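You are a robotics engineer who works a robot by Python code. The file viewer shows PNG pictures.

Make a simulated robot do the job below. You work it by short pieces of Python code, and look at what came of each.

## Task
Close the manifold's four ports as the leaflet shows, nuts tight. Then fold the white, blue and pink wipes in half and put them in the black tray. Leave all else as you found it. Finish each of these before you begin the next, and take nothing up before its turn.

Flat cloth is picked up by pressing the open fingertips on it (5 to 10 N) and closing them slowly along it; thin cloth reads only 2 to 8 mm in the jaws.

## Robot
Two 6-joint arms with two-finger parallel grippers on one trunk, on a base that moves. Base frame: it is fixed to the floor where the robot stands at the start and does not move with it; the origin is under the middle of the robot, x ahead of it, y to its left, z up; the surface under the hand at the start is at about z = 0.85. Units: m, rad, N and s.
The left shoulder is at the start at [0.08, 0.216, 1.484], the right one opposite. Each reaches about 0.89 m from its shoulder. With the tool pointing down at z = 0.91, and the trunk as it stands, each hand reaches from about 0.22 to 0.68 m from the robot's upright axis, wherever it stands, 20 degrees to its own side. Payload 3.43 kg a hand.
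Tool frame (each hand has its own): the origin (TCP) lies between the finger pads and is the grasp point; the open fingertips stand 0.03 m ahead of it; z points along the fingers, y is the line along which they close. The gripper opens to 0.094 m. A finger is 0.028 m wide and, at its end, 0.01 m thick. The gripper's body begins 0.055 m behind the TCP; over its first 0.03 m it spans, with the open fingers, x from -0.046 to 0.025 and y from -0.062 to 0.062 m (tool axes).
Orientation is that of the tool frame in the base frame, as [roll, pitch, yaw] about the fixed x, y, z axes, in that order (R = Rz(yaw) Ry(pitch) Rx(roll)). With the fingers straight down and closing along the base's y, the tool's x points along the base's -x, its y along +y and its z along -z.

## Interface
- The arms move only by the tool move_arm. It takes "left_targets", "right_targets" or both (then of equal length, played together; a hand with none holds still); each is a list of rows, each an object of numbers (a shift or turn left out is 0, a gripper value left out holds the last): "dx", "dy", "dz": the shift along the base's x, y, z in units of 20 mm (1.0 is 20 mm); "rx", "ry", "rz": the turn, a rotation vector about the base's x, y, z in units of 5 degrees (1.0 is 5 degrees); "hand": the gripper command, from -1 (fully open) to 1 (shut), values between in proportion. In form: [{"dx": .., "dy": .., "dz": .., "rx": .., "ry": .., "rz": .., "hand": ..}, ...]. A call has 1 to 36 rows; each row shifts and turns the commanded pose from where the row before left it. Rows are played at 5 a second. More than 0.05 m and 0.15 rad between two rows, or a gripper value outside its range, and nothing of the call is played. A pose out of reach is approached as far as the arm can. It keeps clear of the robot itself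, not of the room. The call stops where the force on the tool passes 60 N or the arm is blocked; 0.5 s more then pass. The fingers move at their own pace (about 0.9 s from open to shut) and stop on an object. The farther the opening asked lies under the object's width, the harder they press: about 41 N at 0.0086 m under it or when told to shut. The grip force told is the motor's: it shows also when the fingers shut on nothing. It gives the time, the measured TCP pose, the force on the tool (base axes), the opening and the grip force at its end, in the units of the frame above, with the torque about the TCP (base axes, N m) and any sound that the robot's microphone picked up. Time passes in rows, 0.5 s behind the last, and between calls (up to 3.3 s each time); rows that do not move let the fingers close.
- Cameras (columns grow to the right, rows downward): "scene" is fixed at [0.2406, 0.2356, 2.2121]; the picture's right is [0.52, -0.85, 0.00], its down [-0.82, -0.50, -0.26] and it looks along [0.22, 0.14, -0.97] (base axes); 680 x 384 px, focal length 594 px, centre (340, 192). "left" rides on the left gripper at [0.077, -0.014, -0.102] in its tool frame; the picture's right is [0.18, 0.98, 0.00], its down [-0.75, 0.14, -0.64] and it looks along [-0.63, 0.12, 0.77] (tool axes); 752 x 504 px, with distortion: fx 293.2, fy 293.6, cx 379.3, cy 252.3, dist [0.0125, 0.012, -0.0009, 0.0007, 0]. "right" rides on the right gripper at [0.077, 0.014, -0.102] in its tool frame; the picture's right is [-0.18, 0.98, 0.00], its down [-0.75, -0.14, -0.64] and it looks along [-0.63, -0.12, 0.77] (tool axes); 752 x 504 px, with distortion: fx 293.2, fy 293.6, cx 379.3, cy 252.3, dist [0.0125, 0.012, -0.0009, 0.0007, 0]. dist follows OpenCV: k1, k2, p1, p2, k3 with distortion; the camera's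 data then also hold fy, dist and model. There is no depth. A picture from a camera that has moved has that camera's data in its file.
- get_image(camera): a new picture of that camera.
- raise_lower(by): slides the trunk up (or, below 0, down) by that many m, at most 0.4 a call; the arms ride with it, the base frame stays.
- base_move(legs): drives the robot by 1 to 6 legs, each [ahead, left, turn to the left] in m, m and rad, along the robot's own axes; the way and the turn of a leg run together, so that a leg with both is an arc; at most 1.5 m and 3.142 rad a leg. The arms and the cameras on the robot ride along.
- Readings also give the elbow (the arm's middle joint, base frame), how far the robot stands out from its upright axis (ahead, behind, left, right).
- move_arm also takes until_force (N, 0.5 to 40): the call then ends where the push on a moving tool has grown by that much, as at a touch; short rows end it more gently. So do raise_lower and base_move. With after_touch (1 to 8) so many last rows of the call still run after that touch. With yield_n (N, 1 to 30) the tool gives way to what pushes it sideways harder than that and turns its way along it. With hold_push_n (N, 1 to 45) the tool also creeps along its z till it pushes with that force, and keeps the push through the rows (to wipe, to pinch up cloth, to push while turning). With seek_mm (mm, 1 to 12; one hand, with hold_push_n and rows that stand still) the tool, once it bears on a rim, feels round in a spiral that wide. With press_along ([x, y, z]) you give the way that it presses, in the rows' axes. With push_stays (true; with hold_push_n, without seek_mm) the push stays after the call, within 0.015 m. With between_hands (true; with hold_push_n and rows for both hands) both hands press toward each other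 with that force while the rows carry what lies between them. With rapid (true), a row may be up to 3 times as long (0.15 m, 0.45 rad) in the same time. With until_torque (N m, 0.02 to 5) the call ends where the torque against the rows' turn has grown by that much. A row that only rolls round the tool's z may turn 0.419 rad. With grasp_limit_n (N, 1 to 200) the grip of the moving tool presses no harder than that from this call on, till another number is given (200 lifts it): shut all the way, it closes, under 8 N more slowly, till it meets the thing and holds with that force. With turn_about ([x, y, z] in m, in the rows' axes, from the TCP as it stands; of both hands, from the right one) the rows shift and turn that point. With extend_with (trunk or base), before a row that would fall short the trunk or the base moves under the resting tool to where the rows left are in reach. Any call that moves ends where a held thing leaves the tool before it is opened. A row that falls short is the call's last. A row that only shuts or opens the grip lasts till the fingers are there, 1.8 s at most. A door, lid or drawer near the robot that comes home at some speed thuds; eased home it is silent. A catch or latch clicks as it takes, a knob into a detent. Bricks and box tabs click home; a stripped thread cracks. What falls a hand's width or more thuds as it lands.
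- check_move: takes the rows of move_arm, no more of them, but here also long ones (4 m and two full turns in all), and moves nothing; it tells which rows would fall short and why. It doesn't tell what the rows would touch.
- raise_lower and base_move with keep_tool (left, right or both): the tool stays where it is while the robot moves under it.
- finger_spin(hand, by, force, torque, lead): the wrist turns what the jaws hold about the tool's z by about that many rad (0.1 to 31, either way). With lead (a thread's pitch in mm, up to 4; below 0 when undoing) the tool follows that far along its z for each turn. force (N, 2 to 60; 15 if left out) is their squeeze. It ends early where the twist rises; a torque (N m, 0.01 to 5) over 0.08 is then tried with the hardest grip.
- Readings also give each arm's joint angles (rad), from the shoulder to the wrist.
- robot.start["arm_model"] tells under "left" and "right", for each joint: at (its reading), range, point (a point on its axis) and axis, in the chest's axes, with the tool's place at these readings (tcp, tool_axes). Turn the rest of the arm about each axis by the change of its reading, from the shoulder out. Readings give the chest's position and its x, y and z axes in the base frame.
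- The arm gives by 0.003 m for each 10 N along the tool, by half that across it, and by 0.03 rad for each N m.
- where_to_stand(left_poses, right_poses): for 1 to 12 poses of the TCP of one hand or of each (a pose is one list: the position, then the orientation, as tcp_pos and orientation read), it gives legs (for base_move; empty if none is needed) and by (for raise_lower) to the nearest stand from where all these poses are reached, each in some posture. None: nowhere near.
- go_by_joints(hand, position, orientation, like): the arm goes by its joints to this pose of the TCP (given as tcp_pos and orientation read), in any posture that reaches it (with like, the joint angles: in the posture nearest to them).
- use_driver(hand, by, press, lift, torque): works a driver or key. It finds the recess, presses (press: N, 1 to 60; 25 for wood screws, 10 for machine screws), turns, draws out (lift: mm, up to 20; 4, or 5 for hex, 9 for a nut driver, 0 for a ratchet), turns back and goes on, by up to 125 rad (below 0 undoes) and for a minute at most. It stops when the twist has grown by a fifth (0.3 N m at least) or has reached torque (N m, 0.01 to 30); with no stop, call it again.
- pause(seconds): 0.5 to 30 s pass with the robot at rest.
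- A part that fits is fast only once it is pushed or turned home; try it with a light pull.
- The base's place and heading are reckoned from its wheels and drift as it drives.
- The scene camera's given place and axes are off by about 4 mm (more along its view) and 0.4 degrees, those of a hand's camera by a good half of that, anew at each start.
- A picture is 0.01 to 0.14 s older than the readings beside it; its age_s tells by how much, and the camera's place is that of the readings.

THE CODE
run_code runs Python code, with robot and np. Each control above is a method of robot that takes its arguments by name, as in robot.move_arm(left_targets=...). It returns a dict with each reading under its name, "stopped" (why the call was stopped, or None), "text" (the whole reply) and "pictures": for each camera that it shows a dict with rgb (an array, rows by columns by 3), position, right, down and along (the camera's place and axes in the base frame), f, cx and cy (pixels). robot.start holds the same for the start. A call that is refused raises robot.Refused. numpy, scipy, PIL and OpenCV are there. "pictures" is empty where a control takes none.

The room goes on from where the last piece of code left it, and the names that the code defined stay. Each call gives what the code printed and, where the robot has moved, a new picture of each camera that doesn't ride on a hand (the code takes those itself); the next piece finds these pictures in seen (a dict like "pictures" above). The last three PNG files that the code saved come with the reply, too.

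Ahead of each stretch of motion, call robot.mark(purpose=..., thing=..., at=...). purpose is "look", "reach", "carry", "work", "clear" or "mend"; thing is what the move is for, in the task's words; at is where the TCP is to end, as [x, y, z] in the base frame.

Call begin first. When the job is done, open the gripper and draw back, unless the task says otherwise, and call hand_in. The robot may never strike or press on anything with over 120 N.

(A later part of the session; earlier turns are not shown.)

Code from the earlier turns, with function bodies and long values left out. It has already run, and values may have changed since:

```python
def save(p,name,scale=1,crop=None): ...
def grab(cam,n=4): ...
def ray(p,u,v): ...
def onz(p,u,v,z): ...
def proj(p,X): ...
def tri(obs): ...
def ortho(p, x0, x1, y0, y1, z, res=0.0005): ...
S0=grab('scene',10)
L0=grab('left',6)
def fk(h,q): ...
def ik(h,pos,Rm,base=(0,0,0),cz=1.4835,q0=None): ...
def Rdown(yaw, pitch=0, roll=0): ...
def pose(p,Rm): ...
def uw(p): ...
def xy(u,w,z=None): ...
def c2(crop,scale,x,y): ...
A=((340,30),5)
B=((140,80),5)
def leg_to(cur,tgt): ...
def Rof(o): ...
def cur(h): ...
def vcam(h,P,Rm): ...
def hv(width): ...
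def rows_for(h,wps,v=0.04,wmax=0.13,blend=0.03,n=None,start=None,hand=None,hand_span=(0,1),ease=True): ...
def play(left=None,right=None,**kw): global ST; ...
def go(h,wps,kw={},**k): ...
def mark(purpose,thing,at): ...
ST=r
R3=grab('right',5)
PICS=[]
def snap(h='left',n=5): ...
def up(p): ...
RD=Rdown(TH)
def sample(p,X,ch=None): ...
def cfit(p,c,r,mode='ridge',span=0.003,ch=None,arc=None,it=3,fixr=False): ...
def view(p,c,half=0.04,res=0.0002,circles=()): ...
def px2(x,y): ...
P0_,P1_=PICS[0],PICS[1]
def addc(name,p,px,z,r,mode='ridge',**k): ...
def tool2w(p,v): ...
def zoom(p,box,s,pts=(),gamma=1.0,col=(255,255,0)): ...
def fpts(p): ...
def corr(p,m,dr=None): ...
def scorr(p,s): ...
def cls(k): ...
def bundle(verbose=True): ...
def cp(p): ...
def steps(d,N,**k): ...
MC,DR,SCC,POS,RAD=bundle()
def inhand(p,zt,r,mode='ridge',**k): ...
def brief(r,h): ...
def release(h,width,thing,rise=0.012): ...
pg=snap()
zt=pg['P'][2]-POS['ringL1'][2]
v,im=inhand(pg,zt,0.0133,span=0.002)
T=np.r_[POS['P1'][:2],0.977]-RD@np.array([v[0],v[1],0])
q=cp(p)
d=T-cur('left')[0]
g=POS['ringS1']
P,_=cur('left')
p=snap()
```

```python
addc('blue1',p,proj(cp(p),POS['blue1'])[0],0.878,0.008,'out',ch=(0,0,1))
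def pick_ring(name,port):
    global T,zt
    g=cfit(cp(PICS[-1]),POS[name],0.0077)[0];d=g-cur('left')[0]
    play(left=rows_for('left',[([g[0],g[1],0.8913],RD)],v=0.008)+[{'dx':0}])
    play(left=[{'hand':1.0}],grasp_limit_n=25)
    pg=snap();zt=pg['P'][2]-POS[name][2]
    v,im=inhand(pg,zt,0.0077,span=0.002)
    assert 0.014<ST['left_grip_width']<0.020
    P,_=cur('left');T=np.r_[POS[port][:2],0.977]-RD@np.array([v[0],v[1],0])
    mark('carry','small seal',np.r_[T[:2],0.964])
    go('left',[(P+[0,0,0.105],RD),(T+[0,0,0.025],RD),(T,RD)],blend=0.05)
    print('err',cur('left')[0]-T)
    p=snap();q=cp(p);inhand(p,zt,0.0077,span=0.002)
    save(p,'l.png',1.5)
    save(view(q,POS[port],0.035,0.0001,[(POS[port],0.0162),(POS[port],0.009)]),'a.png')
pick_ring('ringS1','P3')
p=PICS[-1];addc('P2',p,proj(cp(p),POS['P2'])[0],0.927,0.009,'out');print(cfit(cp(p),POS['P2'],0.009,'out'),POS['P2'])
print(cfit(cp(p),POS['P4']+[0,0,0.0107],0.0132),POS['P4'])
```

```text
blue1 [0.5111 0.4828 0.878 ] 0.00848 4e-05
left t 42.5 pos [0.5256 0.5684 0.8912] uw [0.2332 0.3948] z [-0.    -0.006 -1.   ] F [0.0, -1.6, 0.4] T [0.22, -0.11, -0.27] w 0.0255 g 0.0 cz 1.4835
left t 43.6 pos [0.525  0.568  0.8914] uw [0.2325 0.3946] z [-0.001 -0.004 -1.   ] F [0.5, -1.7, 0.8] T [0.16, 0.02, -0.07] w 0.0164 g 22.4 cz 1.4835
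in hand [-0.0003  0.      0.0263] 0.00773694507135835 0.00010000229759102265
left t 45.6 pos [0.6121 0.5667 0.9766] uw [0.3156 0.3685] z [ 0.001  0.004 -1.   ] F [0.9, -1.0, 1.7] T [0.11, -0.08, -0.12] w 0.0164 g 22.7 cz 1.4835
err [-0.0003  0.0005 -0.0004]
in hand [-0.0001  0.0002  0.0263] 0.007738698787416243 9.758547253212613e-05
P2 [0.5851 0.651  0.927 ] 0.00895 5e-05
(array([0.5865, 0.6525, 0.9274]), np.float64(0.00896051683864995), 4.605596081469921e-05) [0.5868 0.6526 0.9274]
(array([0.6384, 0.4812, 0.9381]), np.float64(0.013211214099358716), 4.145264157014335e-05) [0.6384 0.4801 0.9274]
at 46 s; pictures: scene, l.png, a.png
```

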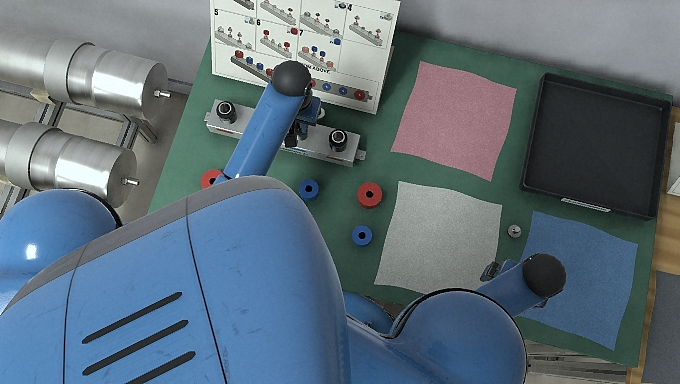

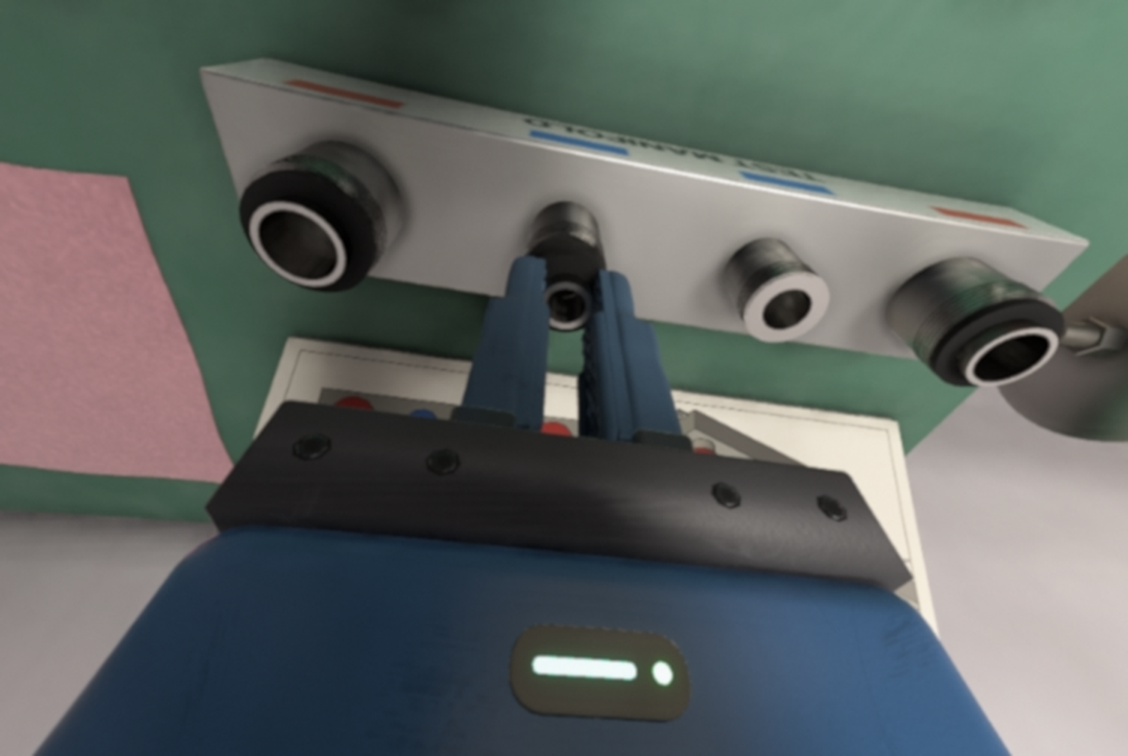

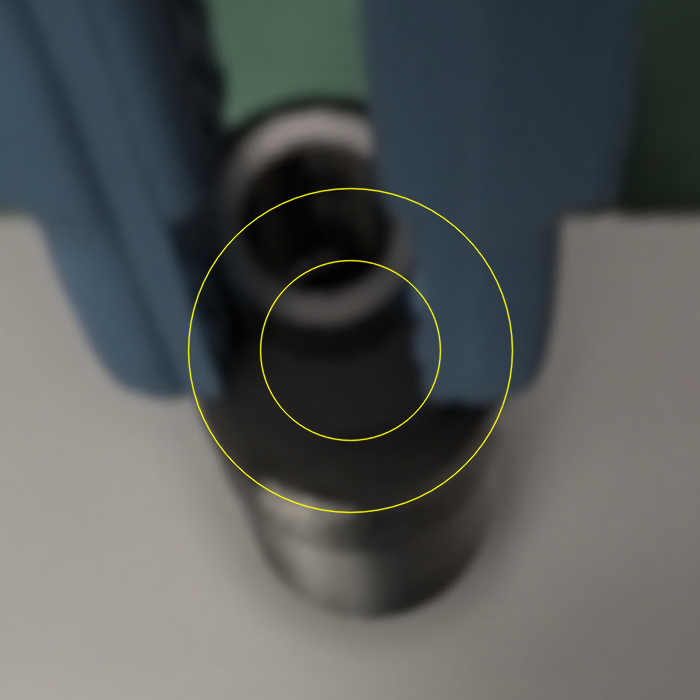

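```python
def seat(T,h='left',z0=0.9725,depth=0.018,f=12):
    d=T-cur(h)[0]
    return play(**{h:steps([d[0]*0.7,d[1]*0.7,z0-cur(h)[0][2]],1)+steps([0,0,-depth],10)},until_force=f)
seat(T)
p=snap();inhand(p,zt,0.0077,span=0.002)
if cur('left')[0][2]<0.9652:
    release('left',0.026,'small seal')
    g=POS['ringS2'];P,_=cur('left')
    mark('reach','small seal',[g[0],g[1],0.891])
    go('left',[(P+[0,0,0.045],RD),([g[0],g[1],0.97],RD),([g[0],g[1],0.904],RD)],blend=0.04)
    p=snap();im=addc('ringS2',p,proj(cp(p),g)[0],0.865,0.0077)
    print('seen at',cfit(cp(p),g,0.0077),g)
save(p,'l.png',1.5)
```

```text
left t 48.2 pos [0.6135 0.5664 0.964 ] uw [0.3169 0.3678] z [-0.001  0.003 -1.   ] F [0.3, -0.3, 1.7] T [-0.01, 0.19, -0.05] w 0.0164 g 22.5 cz 1.4834
    ["stopped in row 10 (left hand): the force on the tool changed by as much as was asked; the commanded pose now lies on the row's line, as far along as the tool got"]
in hand [-0.0002  0.0002  0.0263] 0.007746681697463207 9.922355600021793e-05
left t 49.0 pos [0.6133 0.5664 0.9641] uw [0.3167 0.3678] z [ 0.001  0.004 -1.   ] F [0.0, -0.4, 1.9] T [0.07, 0.09, -0.14] w 0.0265 g 0.0 cz 1.4835
left t 51.8 pos [0.3541 0.4985 0.9036] uw [0.0489 0.3767] z [-0.    -0.006 -1.   ] F [0.0, -2.1, 0.6] T [0.32, 0.18, 0.06] w 0.0265 g 0.1 cz 1.4835
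ringS2 [0.354  0.4967 0.865 ] 0.00776 4e-05
seen at (array([0.3555, 0.4982, 0.8651]), np.float64(0.007785582143189254), 3.5385583646347155e-05) [0.355  0.4982 0.8651]
at 52 s; pictures: scene, l.png
```

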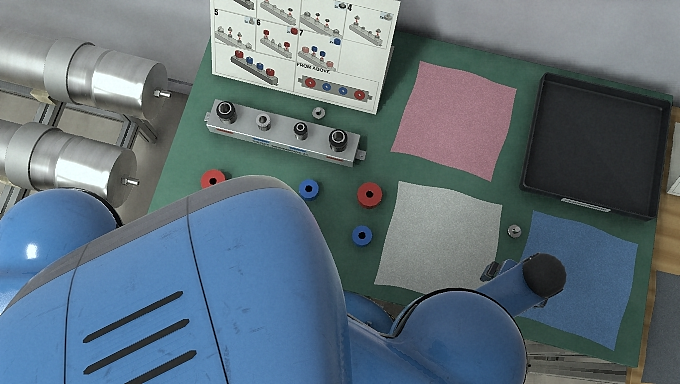

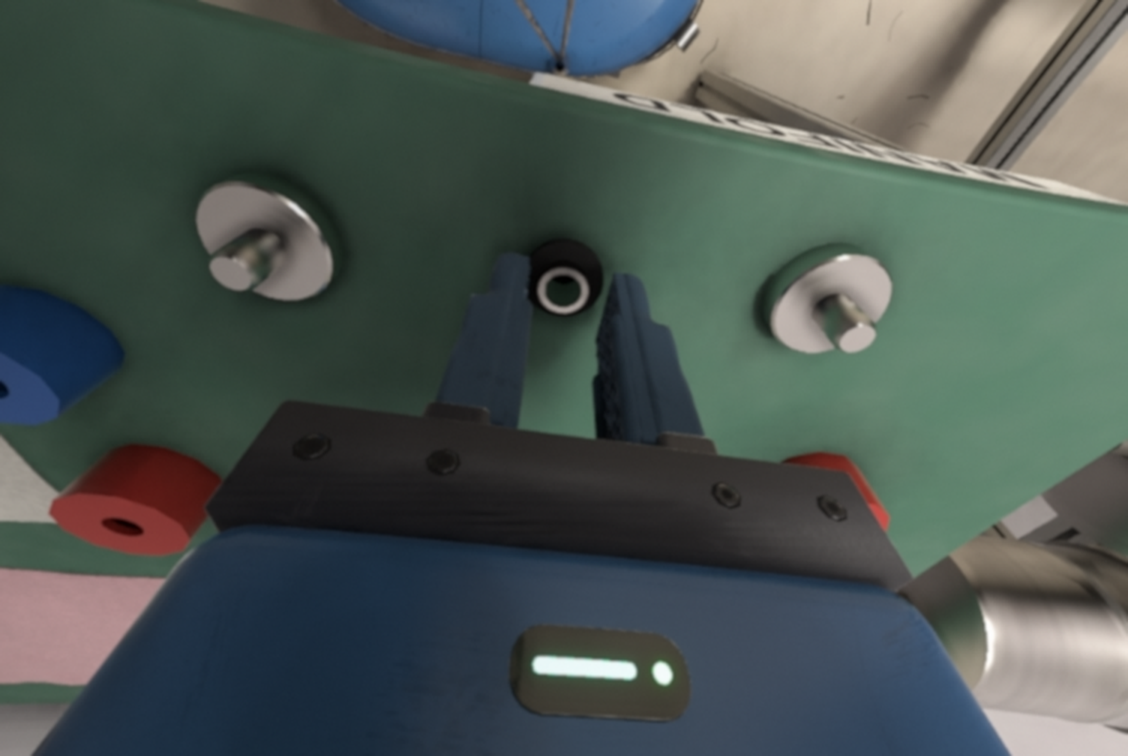

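```python
pB=PICS[-1]
pick_ring('ringS2','P2')
pH=PICS[-1]
seat(T)
p=snap();inhand(p,zt,0.0077,span=0.002)
save(np.hstack([zoom(pB,(115,100,245,215),6),zoom(pB,(490,140,620,255),6)]),'a.png')
```

```text
left t 52.5 pos [0.3564 0.4978 0.8918] uw [0.0509 0.3754] z [-0.004  0.003 -1.   ] F [0.8, -0.9, 0.9] T [0.2, 0.11, -0.16] w 0.0265 g 0.2 cz 1.4835
left t 53.5 pos [0.3562 0.4983 0.8914] uw [0.0508 0.3759] z [ 0.002  0.004 -1.   ] F [-0.2, -2.4, 0.7] T [0.36, 0.0, -0.28] w 0.0164 g 22.2 cz 1.4835
in hand [0.0008 0.0001 0.0263] 0.0077073266823462615 0.00010243046180302782
left t 56.6 pos [0.587  0.6528 0.9774] uw [0.3161 0.4581] z [-0.003 -0.001 -1.   ] F [0.6, -1.2, 1.1] T [0.03, 0.19, -0.14] w 0.0164 g 22.6 cz 1.4835
err [-0.0005  0.      0.0004]
in hand [0.0009 0.0001 0.0263] 0.007689736541043818 9.70882406274901e-05
left t 59.1 pos [0.5884 0.6529 0.9641] uw [0.3175 0.4578] z [-0.003 -0.001 -1.   ] F [0.8, -1.8, 0.4] T [0.36, 0.23, -0.23] w 0.0164 g 22.0 cz 1.4834
    ["stopped in row 10 (left hand): the force on the tool changed by as much as was asked; the commanded pose now lies on the row's line, as far along as the tool got"]
in hand [0.0007 0.0002 0.0263] 0.007739280901365748 0.00010245870730830973
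at 59 s; pictures: scene, l.png, a.png
```

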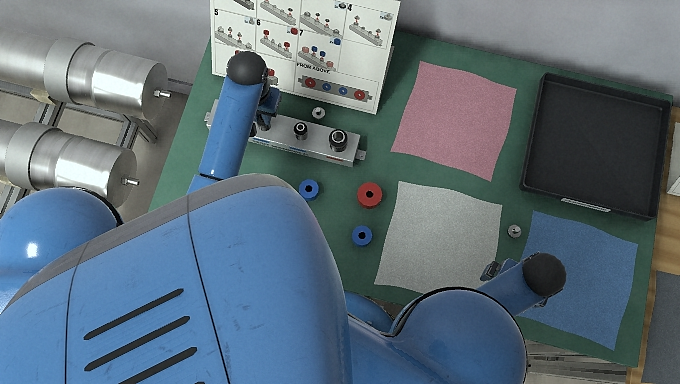

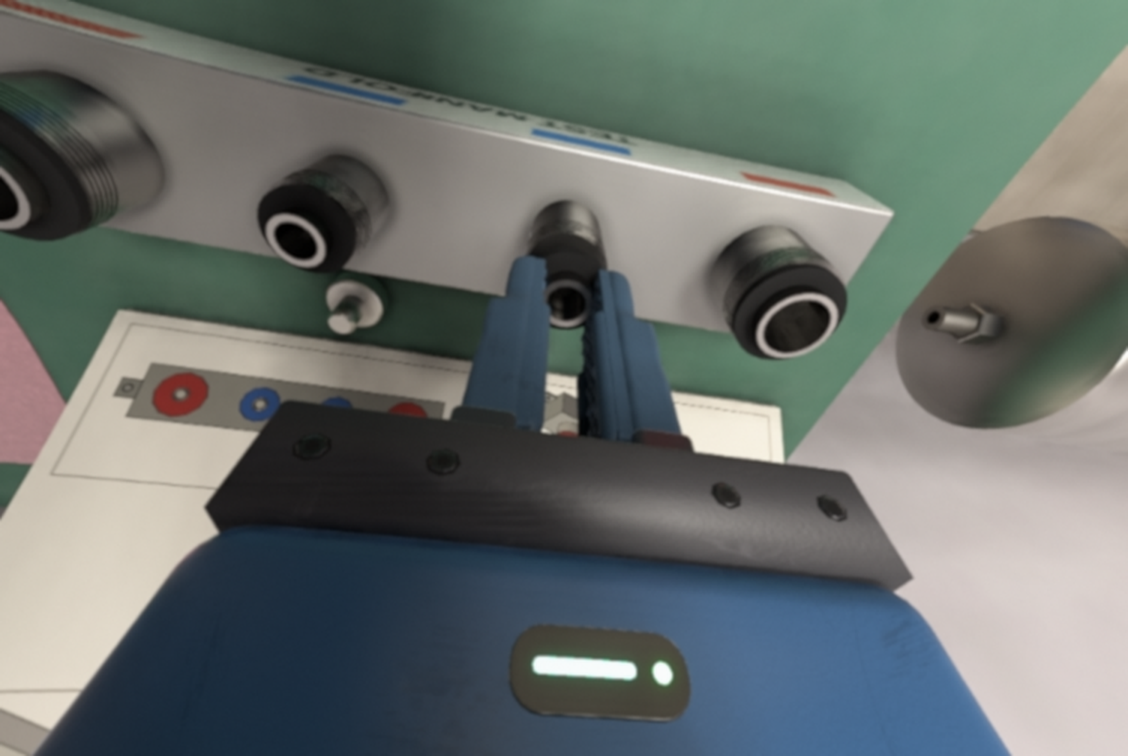

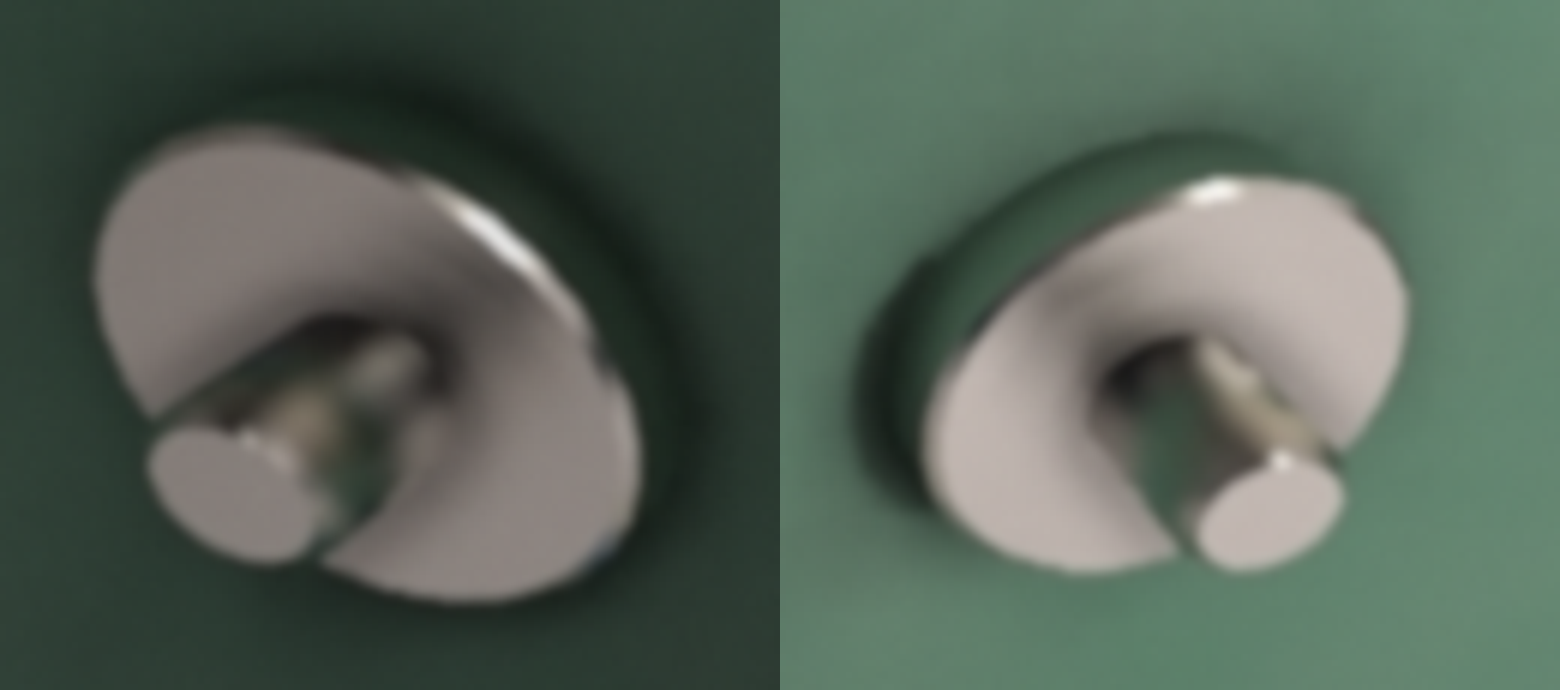

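```python
pP1=[q for q in PICS if abs(q['P'][2]-0.9773)<1e-4 and q['P'][1]>0.7][0]
st={'blankL2':[(cp(pB),*c2((115,100),6,236,495)),(cp(L0),*c2(*B,588,270))],
'blankL1':[(cp(pB),*c2((490,140),6,1270-780,514)),(cp(L0),*c2(*A,876,268)),(cp(P1_),*px2(1141,2))][:2],
'blankS1':[(cp(pH),343/1.5-.5,323/1.5-.5),(cp(pP1),156/1.5-.5,293/1.5-.5),(cp(PICS[5]),*px2(726,463))]}
ims=[]
for k,o in st.items():
    X,e=tri(o);print(k,'stem top',X,e);POS[k]=X
    o2=[];o3=[]
    for q,u,v in o[:2]:
        c,r,e=cfit(q,onz(q,u,v,X[2]),0.005,'in',span=0.002,ch=(1,-0.5,0));o2.append((q,*proj(q,c)[0]));ims.append(view(q,c,0.03,0.0002,[(c,r)]))
        c,r2,e=cfit(q,np.r_[X[:2],0.857],0.02 if 'L' in k else 0.014,'in',span=0.004,ch=(1,-0.5,0));o3.append((q,*proj(q,c)[0]));ims.append(view(q,c,0.03,0.0002,[(c,r2)]));print('  ',r,r2,c)
    print('  stem',*tri(o2),'disc',*tri(o3))
save(np.vstack([np.hstack(ims[i:i+4]) for i in (0,4,8)]),'a.png')
```

```text
blankL2 stem top [0.3904 0.4006 0.8802] [0.00016119882925265562, 0.00016119882925255265]
   0.005646633314042242 0.021487554648035395 [0.3924 0.3997 0.857 ]
   0.005467279775043116 0.021265129176235784 [0.3913 0.4002 0.857 ]
  stem [0.3901 0.401  0.881 ] [4.5152783798220254e-05, 4.515278379815696e-05] disc [0.3901 0.4012 0.8602] [4.59115875384185e-05, 4.591158753840773e-05]
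blankL1 stem top [0.3176 0.5932 0.8798] [0.00020815313781650198, 0.000208153137816546]
   0.005665016423994371 0.020810635534091248 [0.3188 0.5958 0.857 ]
   0.005453395568484275 0.020696636109794837 [0.318  0.5944 0.857 ]
  stem [0.3177 0.593  0.8802] [0.00022446220867755113, 0.0002244622086777138] disc [0.3179 0.5931 0.8601] [0.00020840835891304454, 0.00020840835891297078]
blankS1 stem top [0.6911 0.5694 0.8766] [0.0004092277301545124, 0.0007980708015168481, 0.0006458575008525714]
   0.006202442838867467 0.015353198653805637 [0.6915 0.5691 0.857 ]
   0.006736469819304825 0.015275346356461167 [0.6917 0.5687 0.857 ]
  stem [0.6917 0.569  0.8776] [0.00020981010350613582, 0.00020981010350609776] disc [0.6906 0.5694 0.8582] [1.6884119489882498e-06, 1.6884119490436794e-06]
at 59 s; pictures: a.png
```

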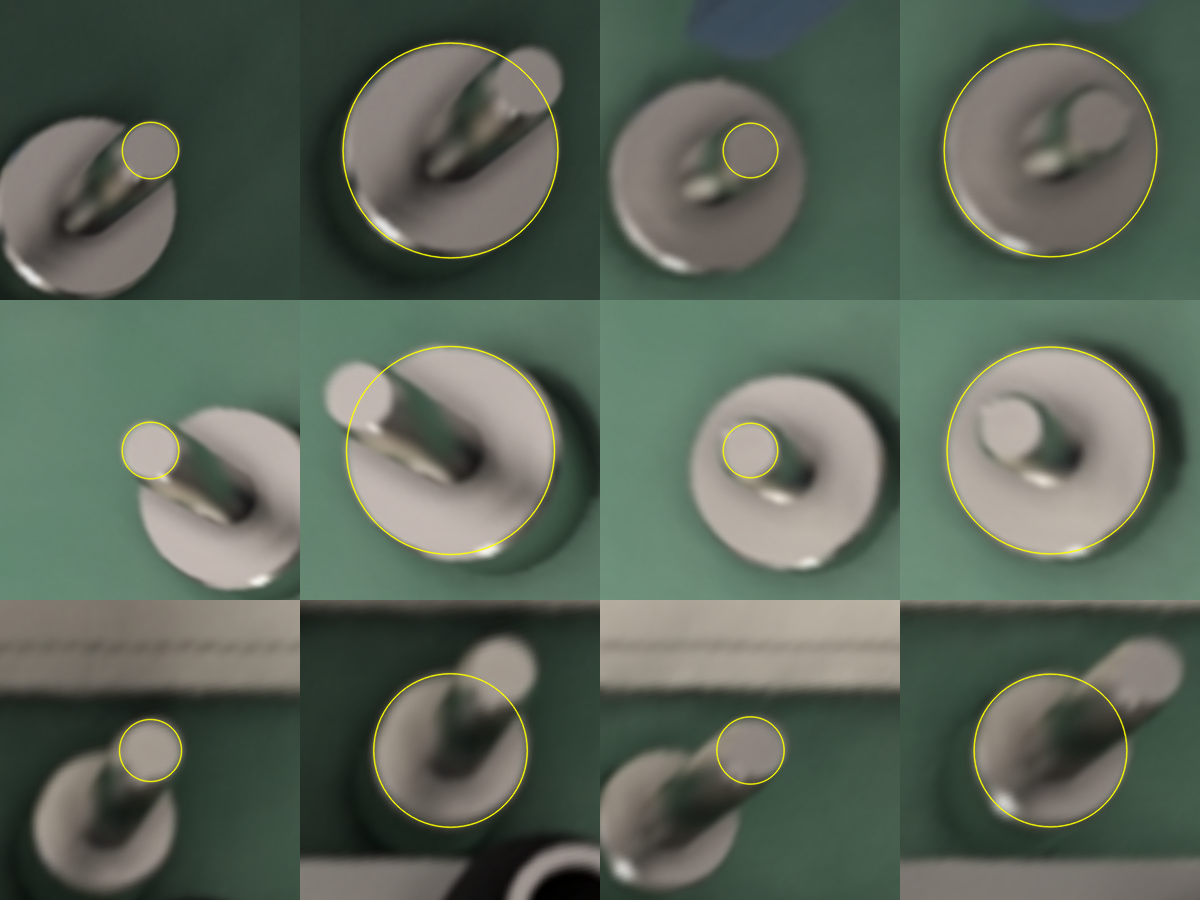

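```python
POS['blankL1']=np.array([0.3178,0.5931,0.8797]);POS['blankL2']=np.array([0.3902,0.401,0.8797]);POS['blankS1']=np.array([0.6908,0.5693,0.878])
def reach_blank(name,thing,zup=1.012,mid=0.97):
    g=POS[name];P,_=cur('left')
    mark('reach',thing,[g[0],g[1],0.895])
    go('left',[([P[0],P[1],zup],RD),([g[0],g[1],mid],RD),([g[0],g[1],0.917],RD)],blend=0.04)
    p=snap();q=cp(p)
    c,r,e=cfit(q,g,0.0057,'in',span=0.002,ch=(1,-0.5,0));c2_,r2,e2=cfit(q,g-[0,0,0.02],0.0205 if 'L' in name else 0.015,'in',span=0.003,ch=(1,-0.5,0))
    print('stem',c,r,e,'disc',c2_,r2,e2,'was',g)
    save(p,'l.png',1.5);save(np.hstack([view(q,c,0.03,0.0001,[(c,r)]),view(q,c2_,0.03,0.0001,[(c2_,r2)])]),'a.png')
release('left',0.026,'small seal')
reach_blank('blankL1','large blank')
```

```text
left t 59.7 pos [0.5882 0.6527 0.964 ] uw [0.3172 0.4577] z [-0.003 -0.001 -1.   ] F [0.9, -2.1, 0.8] T [0.31, 0.18, -0.07] w 0.0265 g 0.1 cz 1.4835
left t 62.6 pos [0.3169 0.593  0.9168] uw [0.0402 0.4779] z [-0.     0.001 -1.   ] F [0.3, -1.6, 0.6] T [0.31, -0.01, 0.05] w 0.0265 g 0.0 cz 1.4835
stem [0.3175 0.5931 0.8797] 0.005488019301416732 5.4811713864193114e-05 disc [0.3172 0.5929 0.8597] 0.021077529765657764 0.00014624896029196734 was [0.3178 0.5931 0.8797]
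at 63 s; pictures: scene, l.png, a.png
```

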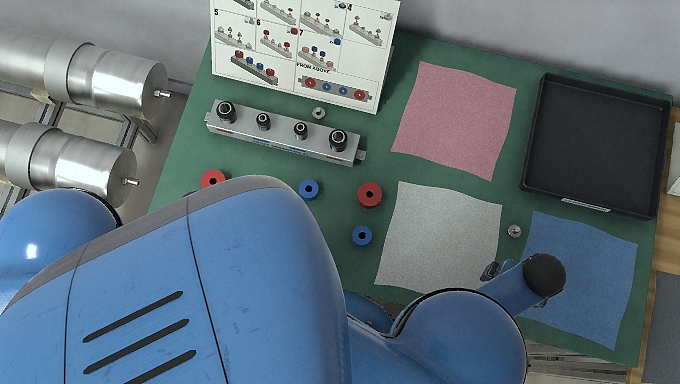

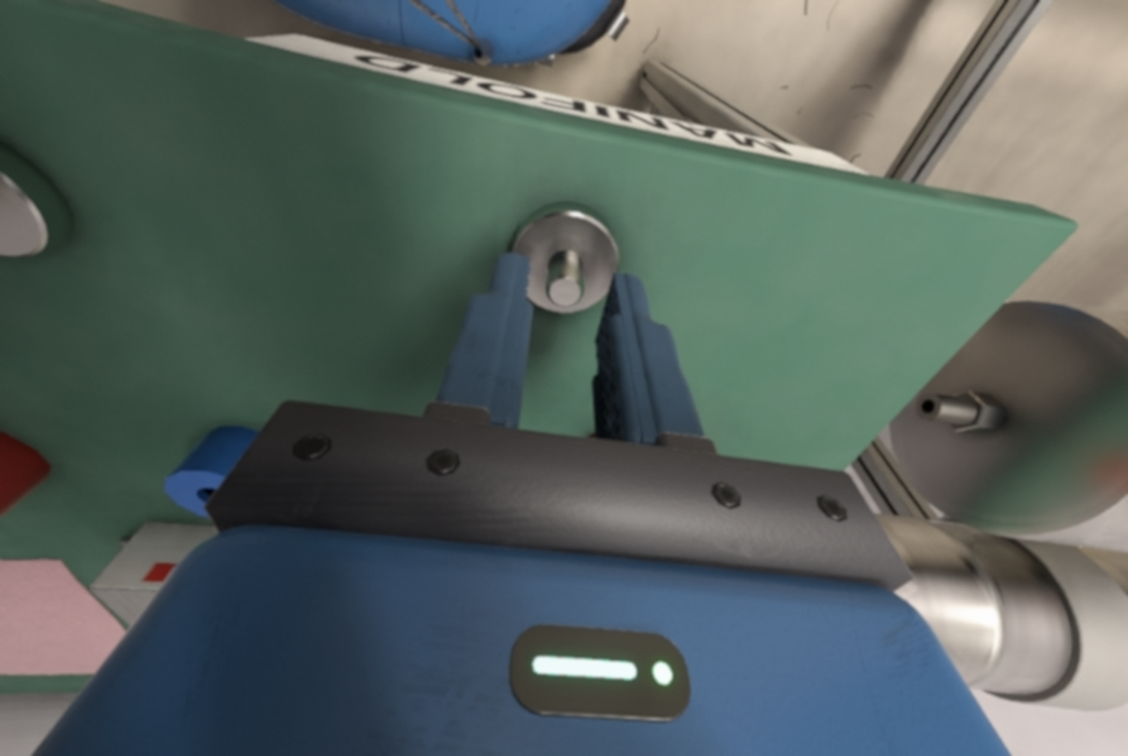

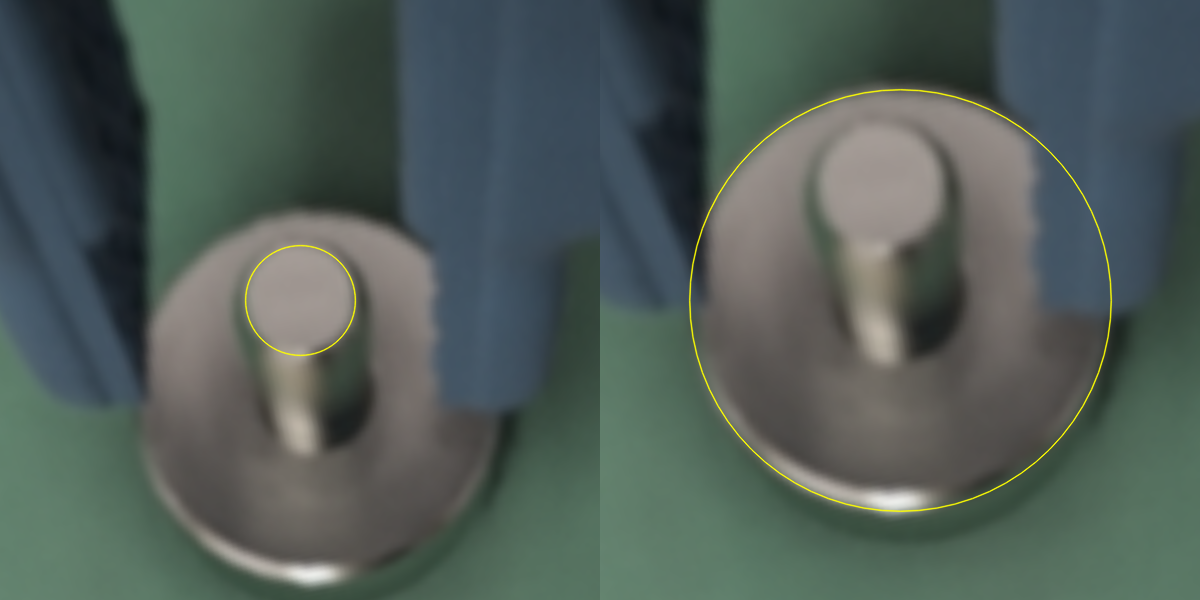

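```python
def pick_blank(name,port,thing,h='left',via=None):
    global T
    g=cfit(cp(PICS[-1]),POS[name],0.0057,'in',span=0.002,ch=(1,-0.5,0))[0]
    play(left=rows_for('left',[([g[0],g[1],0.8945],RD)],v=0.012)+[{'dx':0}])
    play(left=[{'hand':1.0}],grasp_limit_n=35)
    assert 0.008<ST['left_grip_width']<0.015
    pg=snap();v=pg['R'].T@(g-pg['P']);print('offset',v);v[1]=0.0002
    P,_=cur('left');T=np.r_[POS[port][:2],0.992]-RD@np.array([v[0],v[1],0])
    mark('carry',thing,np.r_[T[:2],0.978])
    go('left',[([P[0],P[1],1.005],RD),([T[0],T[1],1.015],RD),(T,RD)],blend=0.04)
    print('err',cur('left')[0]-T)
    p=snap()
    save(np.hstack([zoom(x,(300,120,450,280),5,gamma=0.6) for x in (pg,p)]),'a.png')
pick_blank('blankL1','P1','large blank')
```

```text
left t 63.3 pos [0.3181 0.5935 0.895 ] uw [0.0415 0.478 ] z [-0.     0.001 -1.   ] F [-0.5, 0.0, 2.1] T [-0.08, -0.06, -0.3] w 0.0265 g 0.1 cz 1.4835
left t 64.3 pos [0.3179 0.5932 0.8949] uw [0.0412 0.4778] z [-0.     0.002 -1.   ] F [-0.8, 0.0, 1.9] T [-0.03, -0.06, -0.3] w 0.013 g 33.7 cz 1.4835
offset [0.0004 0.     0.0152]
left t 67.3 pos [0.561  0.739  0.9922] uw [0.3158 0.5482] z [ 0.004  0.001 -1.   ] F [1.1, -1.8, -0.5] T [0.16, 0.12, -0.01] w 0.013 g 34.0 cz 1.4835
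err [-0.0004  0.0002  0.0002]
at 67 s; pictures: scene, a.png
```

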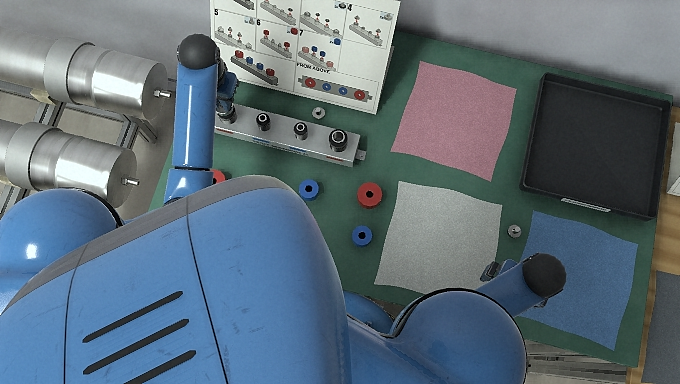

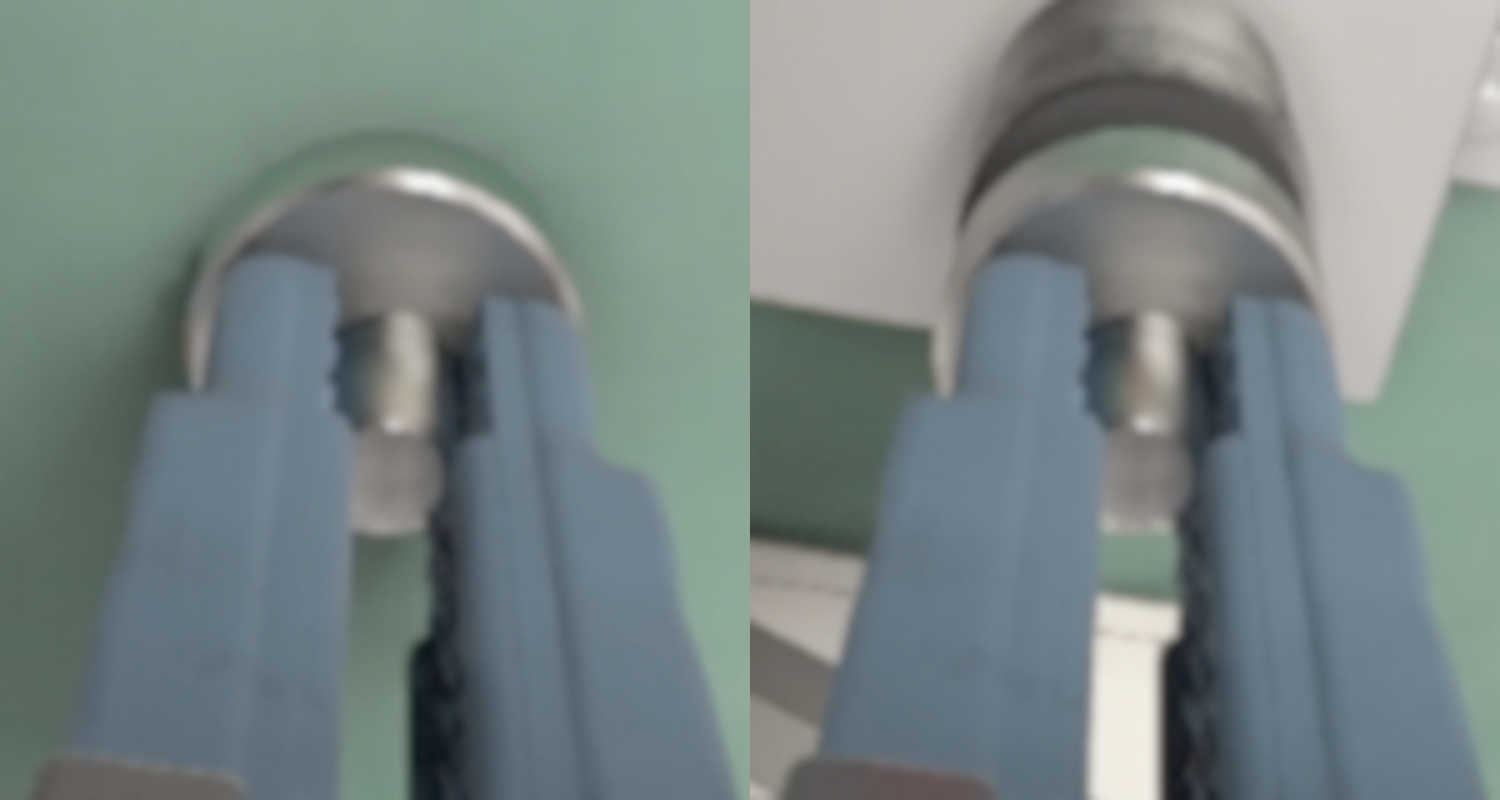

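```python
seat(T,z0=0.9875,depth=0.019)
p=snap();save(zoom(p,(300,120,450,280),5,gamma=0.6),'a.png')
```

```text
left t 69.7 pos [0.5621 0.7391 0.979 ] uw [0.3169 0.548 ] z [ 0.004  0.001 -1.   ] F [0.0, -1.3, 2.6] T [0.47, -0.03, -0.13] w 0.013 g 33.8 cz 1.4834
    ["stopped in row 10 (left hand): the force on the tool changed by as much as was asked; the commanded pose now lies on the row's line, as far along as the tool got"]
at 70 s; pictures: scene, a.png
```

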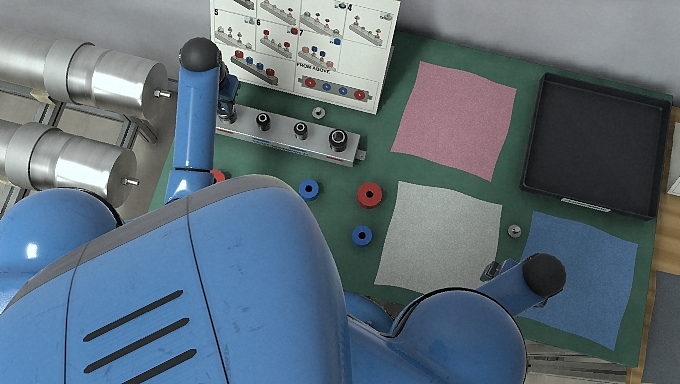

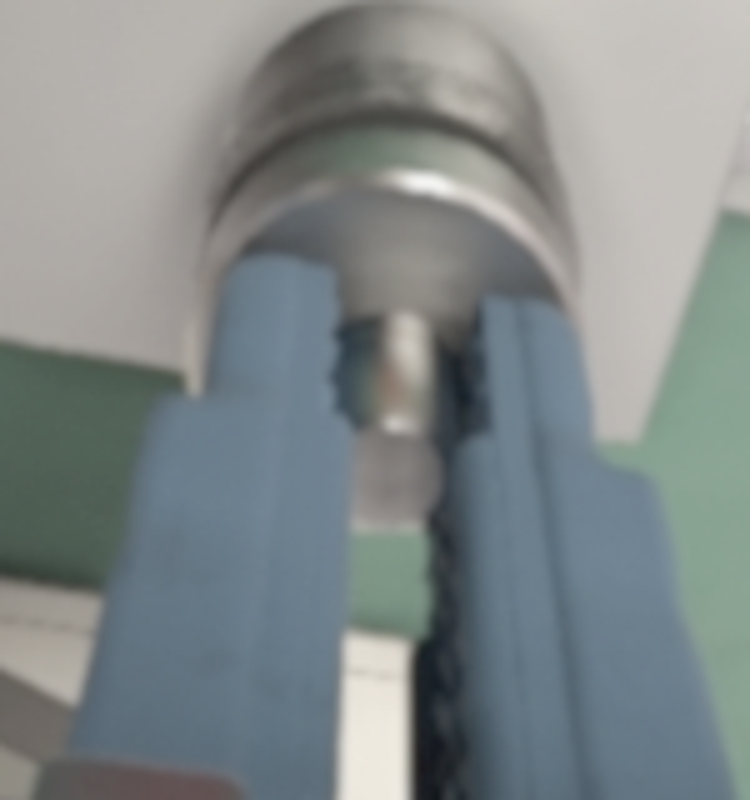

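```python
release('left',0.026,'large blank')
reach_blank('blankL2','large blank',zup=1.025)
pick_blank('blankL2','P4','large blank')
seat(T,z0=0.9875,depth=0.019)
p=snap();save(p,'l.png',1.5)
```

```text
left t 70.4 pos [0.5618 0.7389 0.9787] uw [0.3165 0.5479] z [ 0.004  0.001 -1.   ] F [-0.5, -2.0, 1.0] T [0.39, 0.0, -0.11] w 0.026 g 0.2 cz 1.4835
left t 73.8 pos [0.3902 0.4009 0.9167] uw [0.0556 0.2729] z [-0.003 -0.001 -1.   ] F [0.2, -1.9, 1.6] T [0.16, 0.09, -0.05] w 0.026 g 0.1 cz 1.4835
stem [0.3911 0.3999 0.8797] 0.005425483518235598 5.815616468563597e-05 disc [0.3907 0.3997 0.8597] 0.02100793568082845 0.000132813080027213 was [0.3902 0.401  0.8797]
left t 74.5 pos [0.3905 0.4004 0.8944] uw [0.0558 0.2723] z [-0.005  0.    -1.   ] F [0.8, -1.6, 1.1] T [0.34, 0.13, 0.1] w 0.026 g 0.1 cz 1.4835
left t 75.5 pos [0.3905 0.4006 0.8944] uw [0.0558 0.2725] z [-0.003  0.001 -1.   ] F [0.8, -1.6, 1.3] T [0.36, 0.09, 0.04] w 0.013 g 32.0 cz 1.4835
offset [-0.0004 -0.0008  0.0147]
left t 78.6 pos [0.6385 0.4791 0.9924] uw [0.3159 0.277 ] z [ 0.003 -0.001 -1.   ] F [1.2, -0.8, 0.8] T [0.16, 0.37, -0.13] w 0.013 g 31.7 cz 1.4835
err [ 0.0004 -0.0007  0.0004]
left t 81.0 pos [0.6389 0.4799 0.9784] uw [0.3165 0.2776] z [ 0.003 -0.001 -1.   ] F [0.9, -0.1, 2.8] T [0.07, 0.04, 0.03] w 0.013 g 31.5 cz 1.4834
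    ["stopped in row 10 (left hand): the force on the tool changed by as much as was asked; the commanded pose now lies on the row's line, as far along as the tool got"]
at 81 s; pictures: scene, a.png, l.png
```

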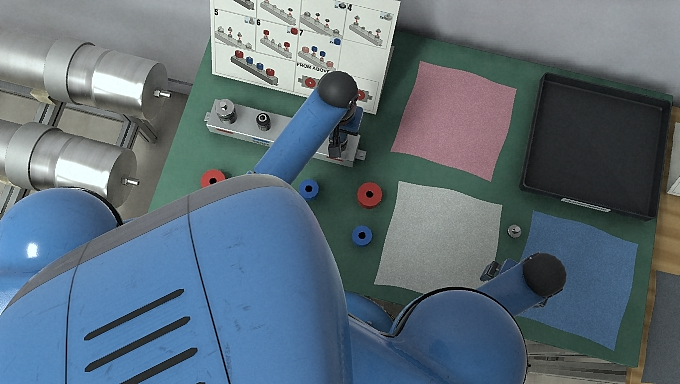

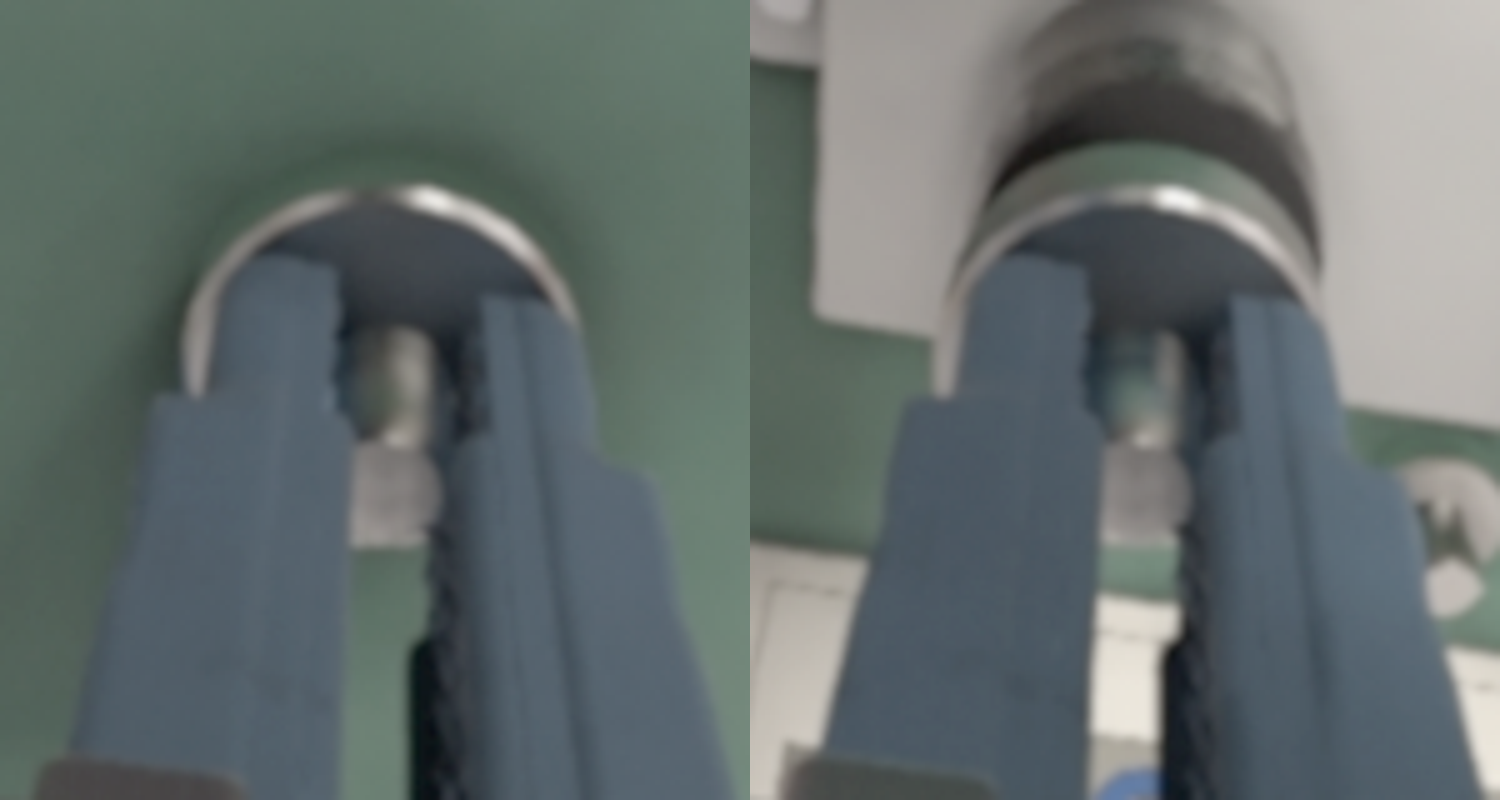

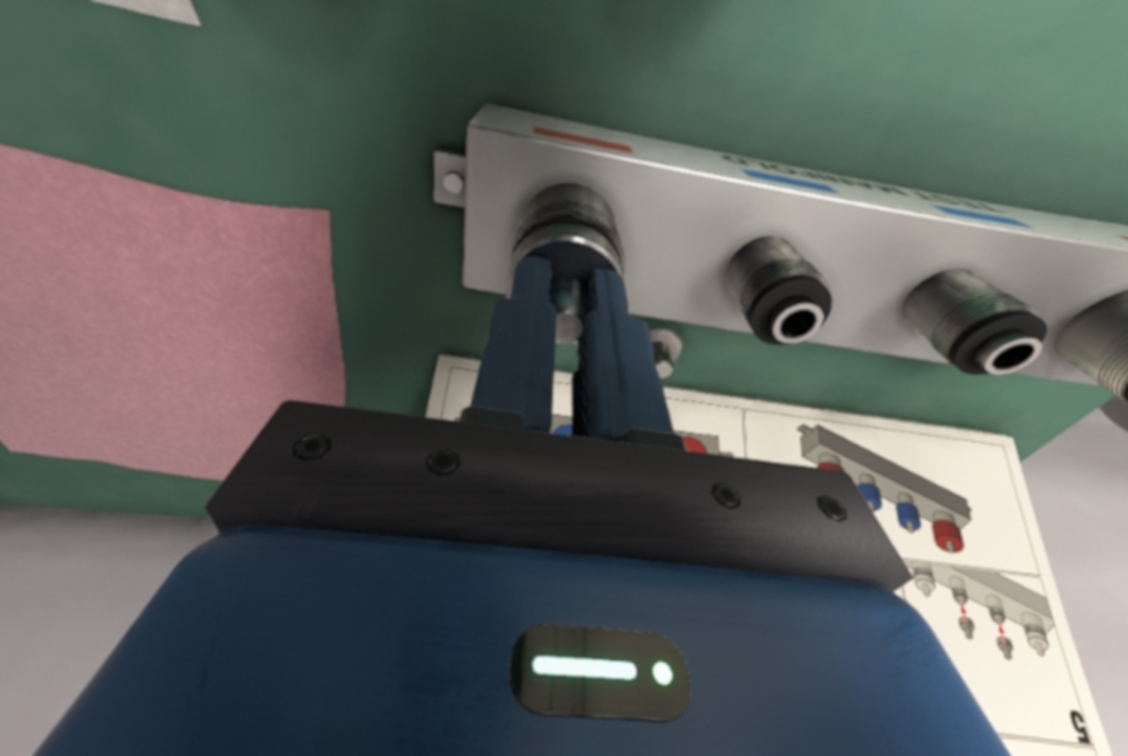

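```python
g2=onz(R3,645/1.5-.5,438/1.5-.5,0.879);print(g2,uw(g2),uw(onz(scorr(S0,SCC),1287/2.5,575/2.5,0.87)))
pR0=snap('right')
g=POS['blankS1'];P,_=cur('left')
rl=rows_for('left',[([P[0],P[1],1.025],RD),([g[0],g[1],1.015],RD),([g[0],g[1],0.917],RD)],blend=0.04,n=11)
rr=rows_for('right',[([g2[0],g2[1],0.965],RD),([g2[0],g2[1],0.925],RD)],blend=0.04,n=len(rl),hand=hv(0.028))
c=robot.check_move(left_targets=rl,right_targets=rr);print(len(rl),len(rr),c['text'])
if 'short' not in c['text']:
    release('left',0.026,'large blank')
    mark('reach','small blanks',[g[0],g[1],0.895])
    play(left=rl,right=rr)
    pR1=snap('right');p=snap();q=cp(p)
    print(cfit(q,g,0.0057,'in',span=0.002,ch=(1,-0.5,0)),cfit(q,g-[0,0,0.02],0.015,'in',span=0.003,ch=(1,-0.5,0)),g)
    save(p,'l.png',1.5);save(pR1,'r.png',1.5)
```

```text
[0.6815 0.0239 0.879 ] [ 0.2272 -0.1716] [ 0.2249 -0.1663]
11 11 every row is in reach
left t 81.7 pos [0.6389 0.4797 0.978 ] uw [0.3165 0.2774] z [ 0.003 -0.001 -1.   ] F [-0.5, -0.3, 0.8] T [0.04, -0.04, 0.05] w 0.026 g 0.1 cz 1.4835
left t 84.3 pos [0.6906 0.5695 0.9162] uw [0.3916 0.3487] z [ 0.001 -0.003 -1.   ] F [1.4, -1.5, 1.0] T [0.27, 0.31, -0.25] w 0.026 g 0.1 cz 1.4835
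right t 84.3 pos [0.6818 0.0239 0.925 ] uw [ 0.2275 -0.1717] z [-0.002  0.001 -1.   ] F [-0.8, 2.1, 0.4] T [-0.24, -0.28, 0.04] w 0.0281 g 0.1 cz 1.4835
(array([0.6916, 0.57  , 0.878 ]), np.float64(0.005859341689170377), 9.884003978192796e-05) (array([0.6909, 0.5696, 0.858 ]), np.float64(0.015326072493171663), 0.00020328292651579632) [0.6908 0.5693 0.878 ]
at 84 s; pictures: scene, l.png, r.png
```

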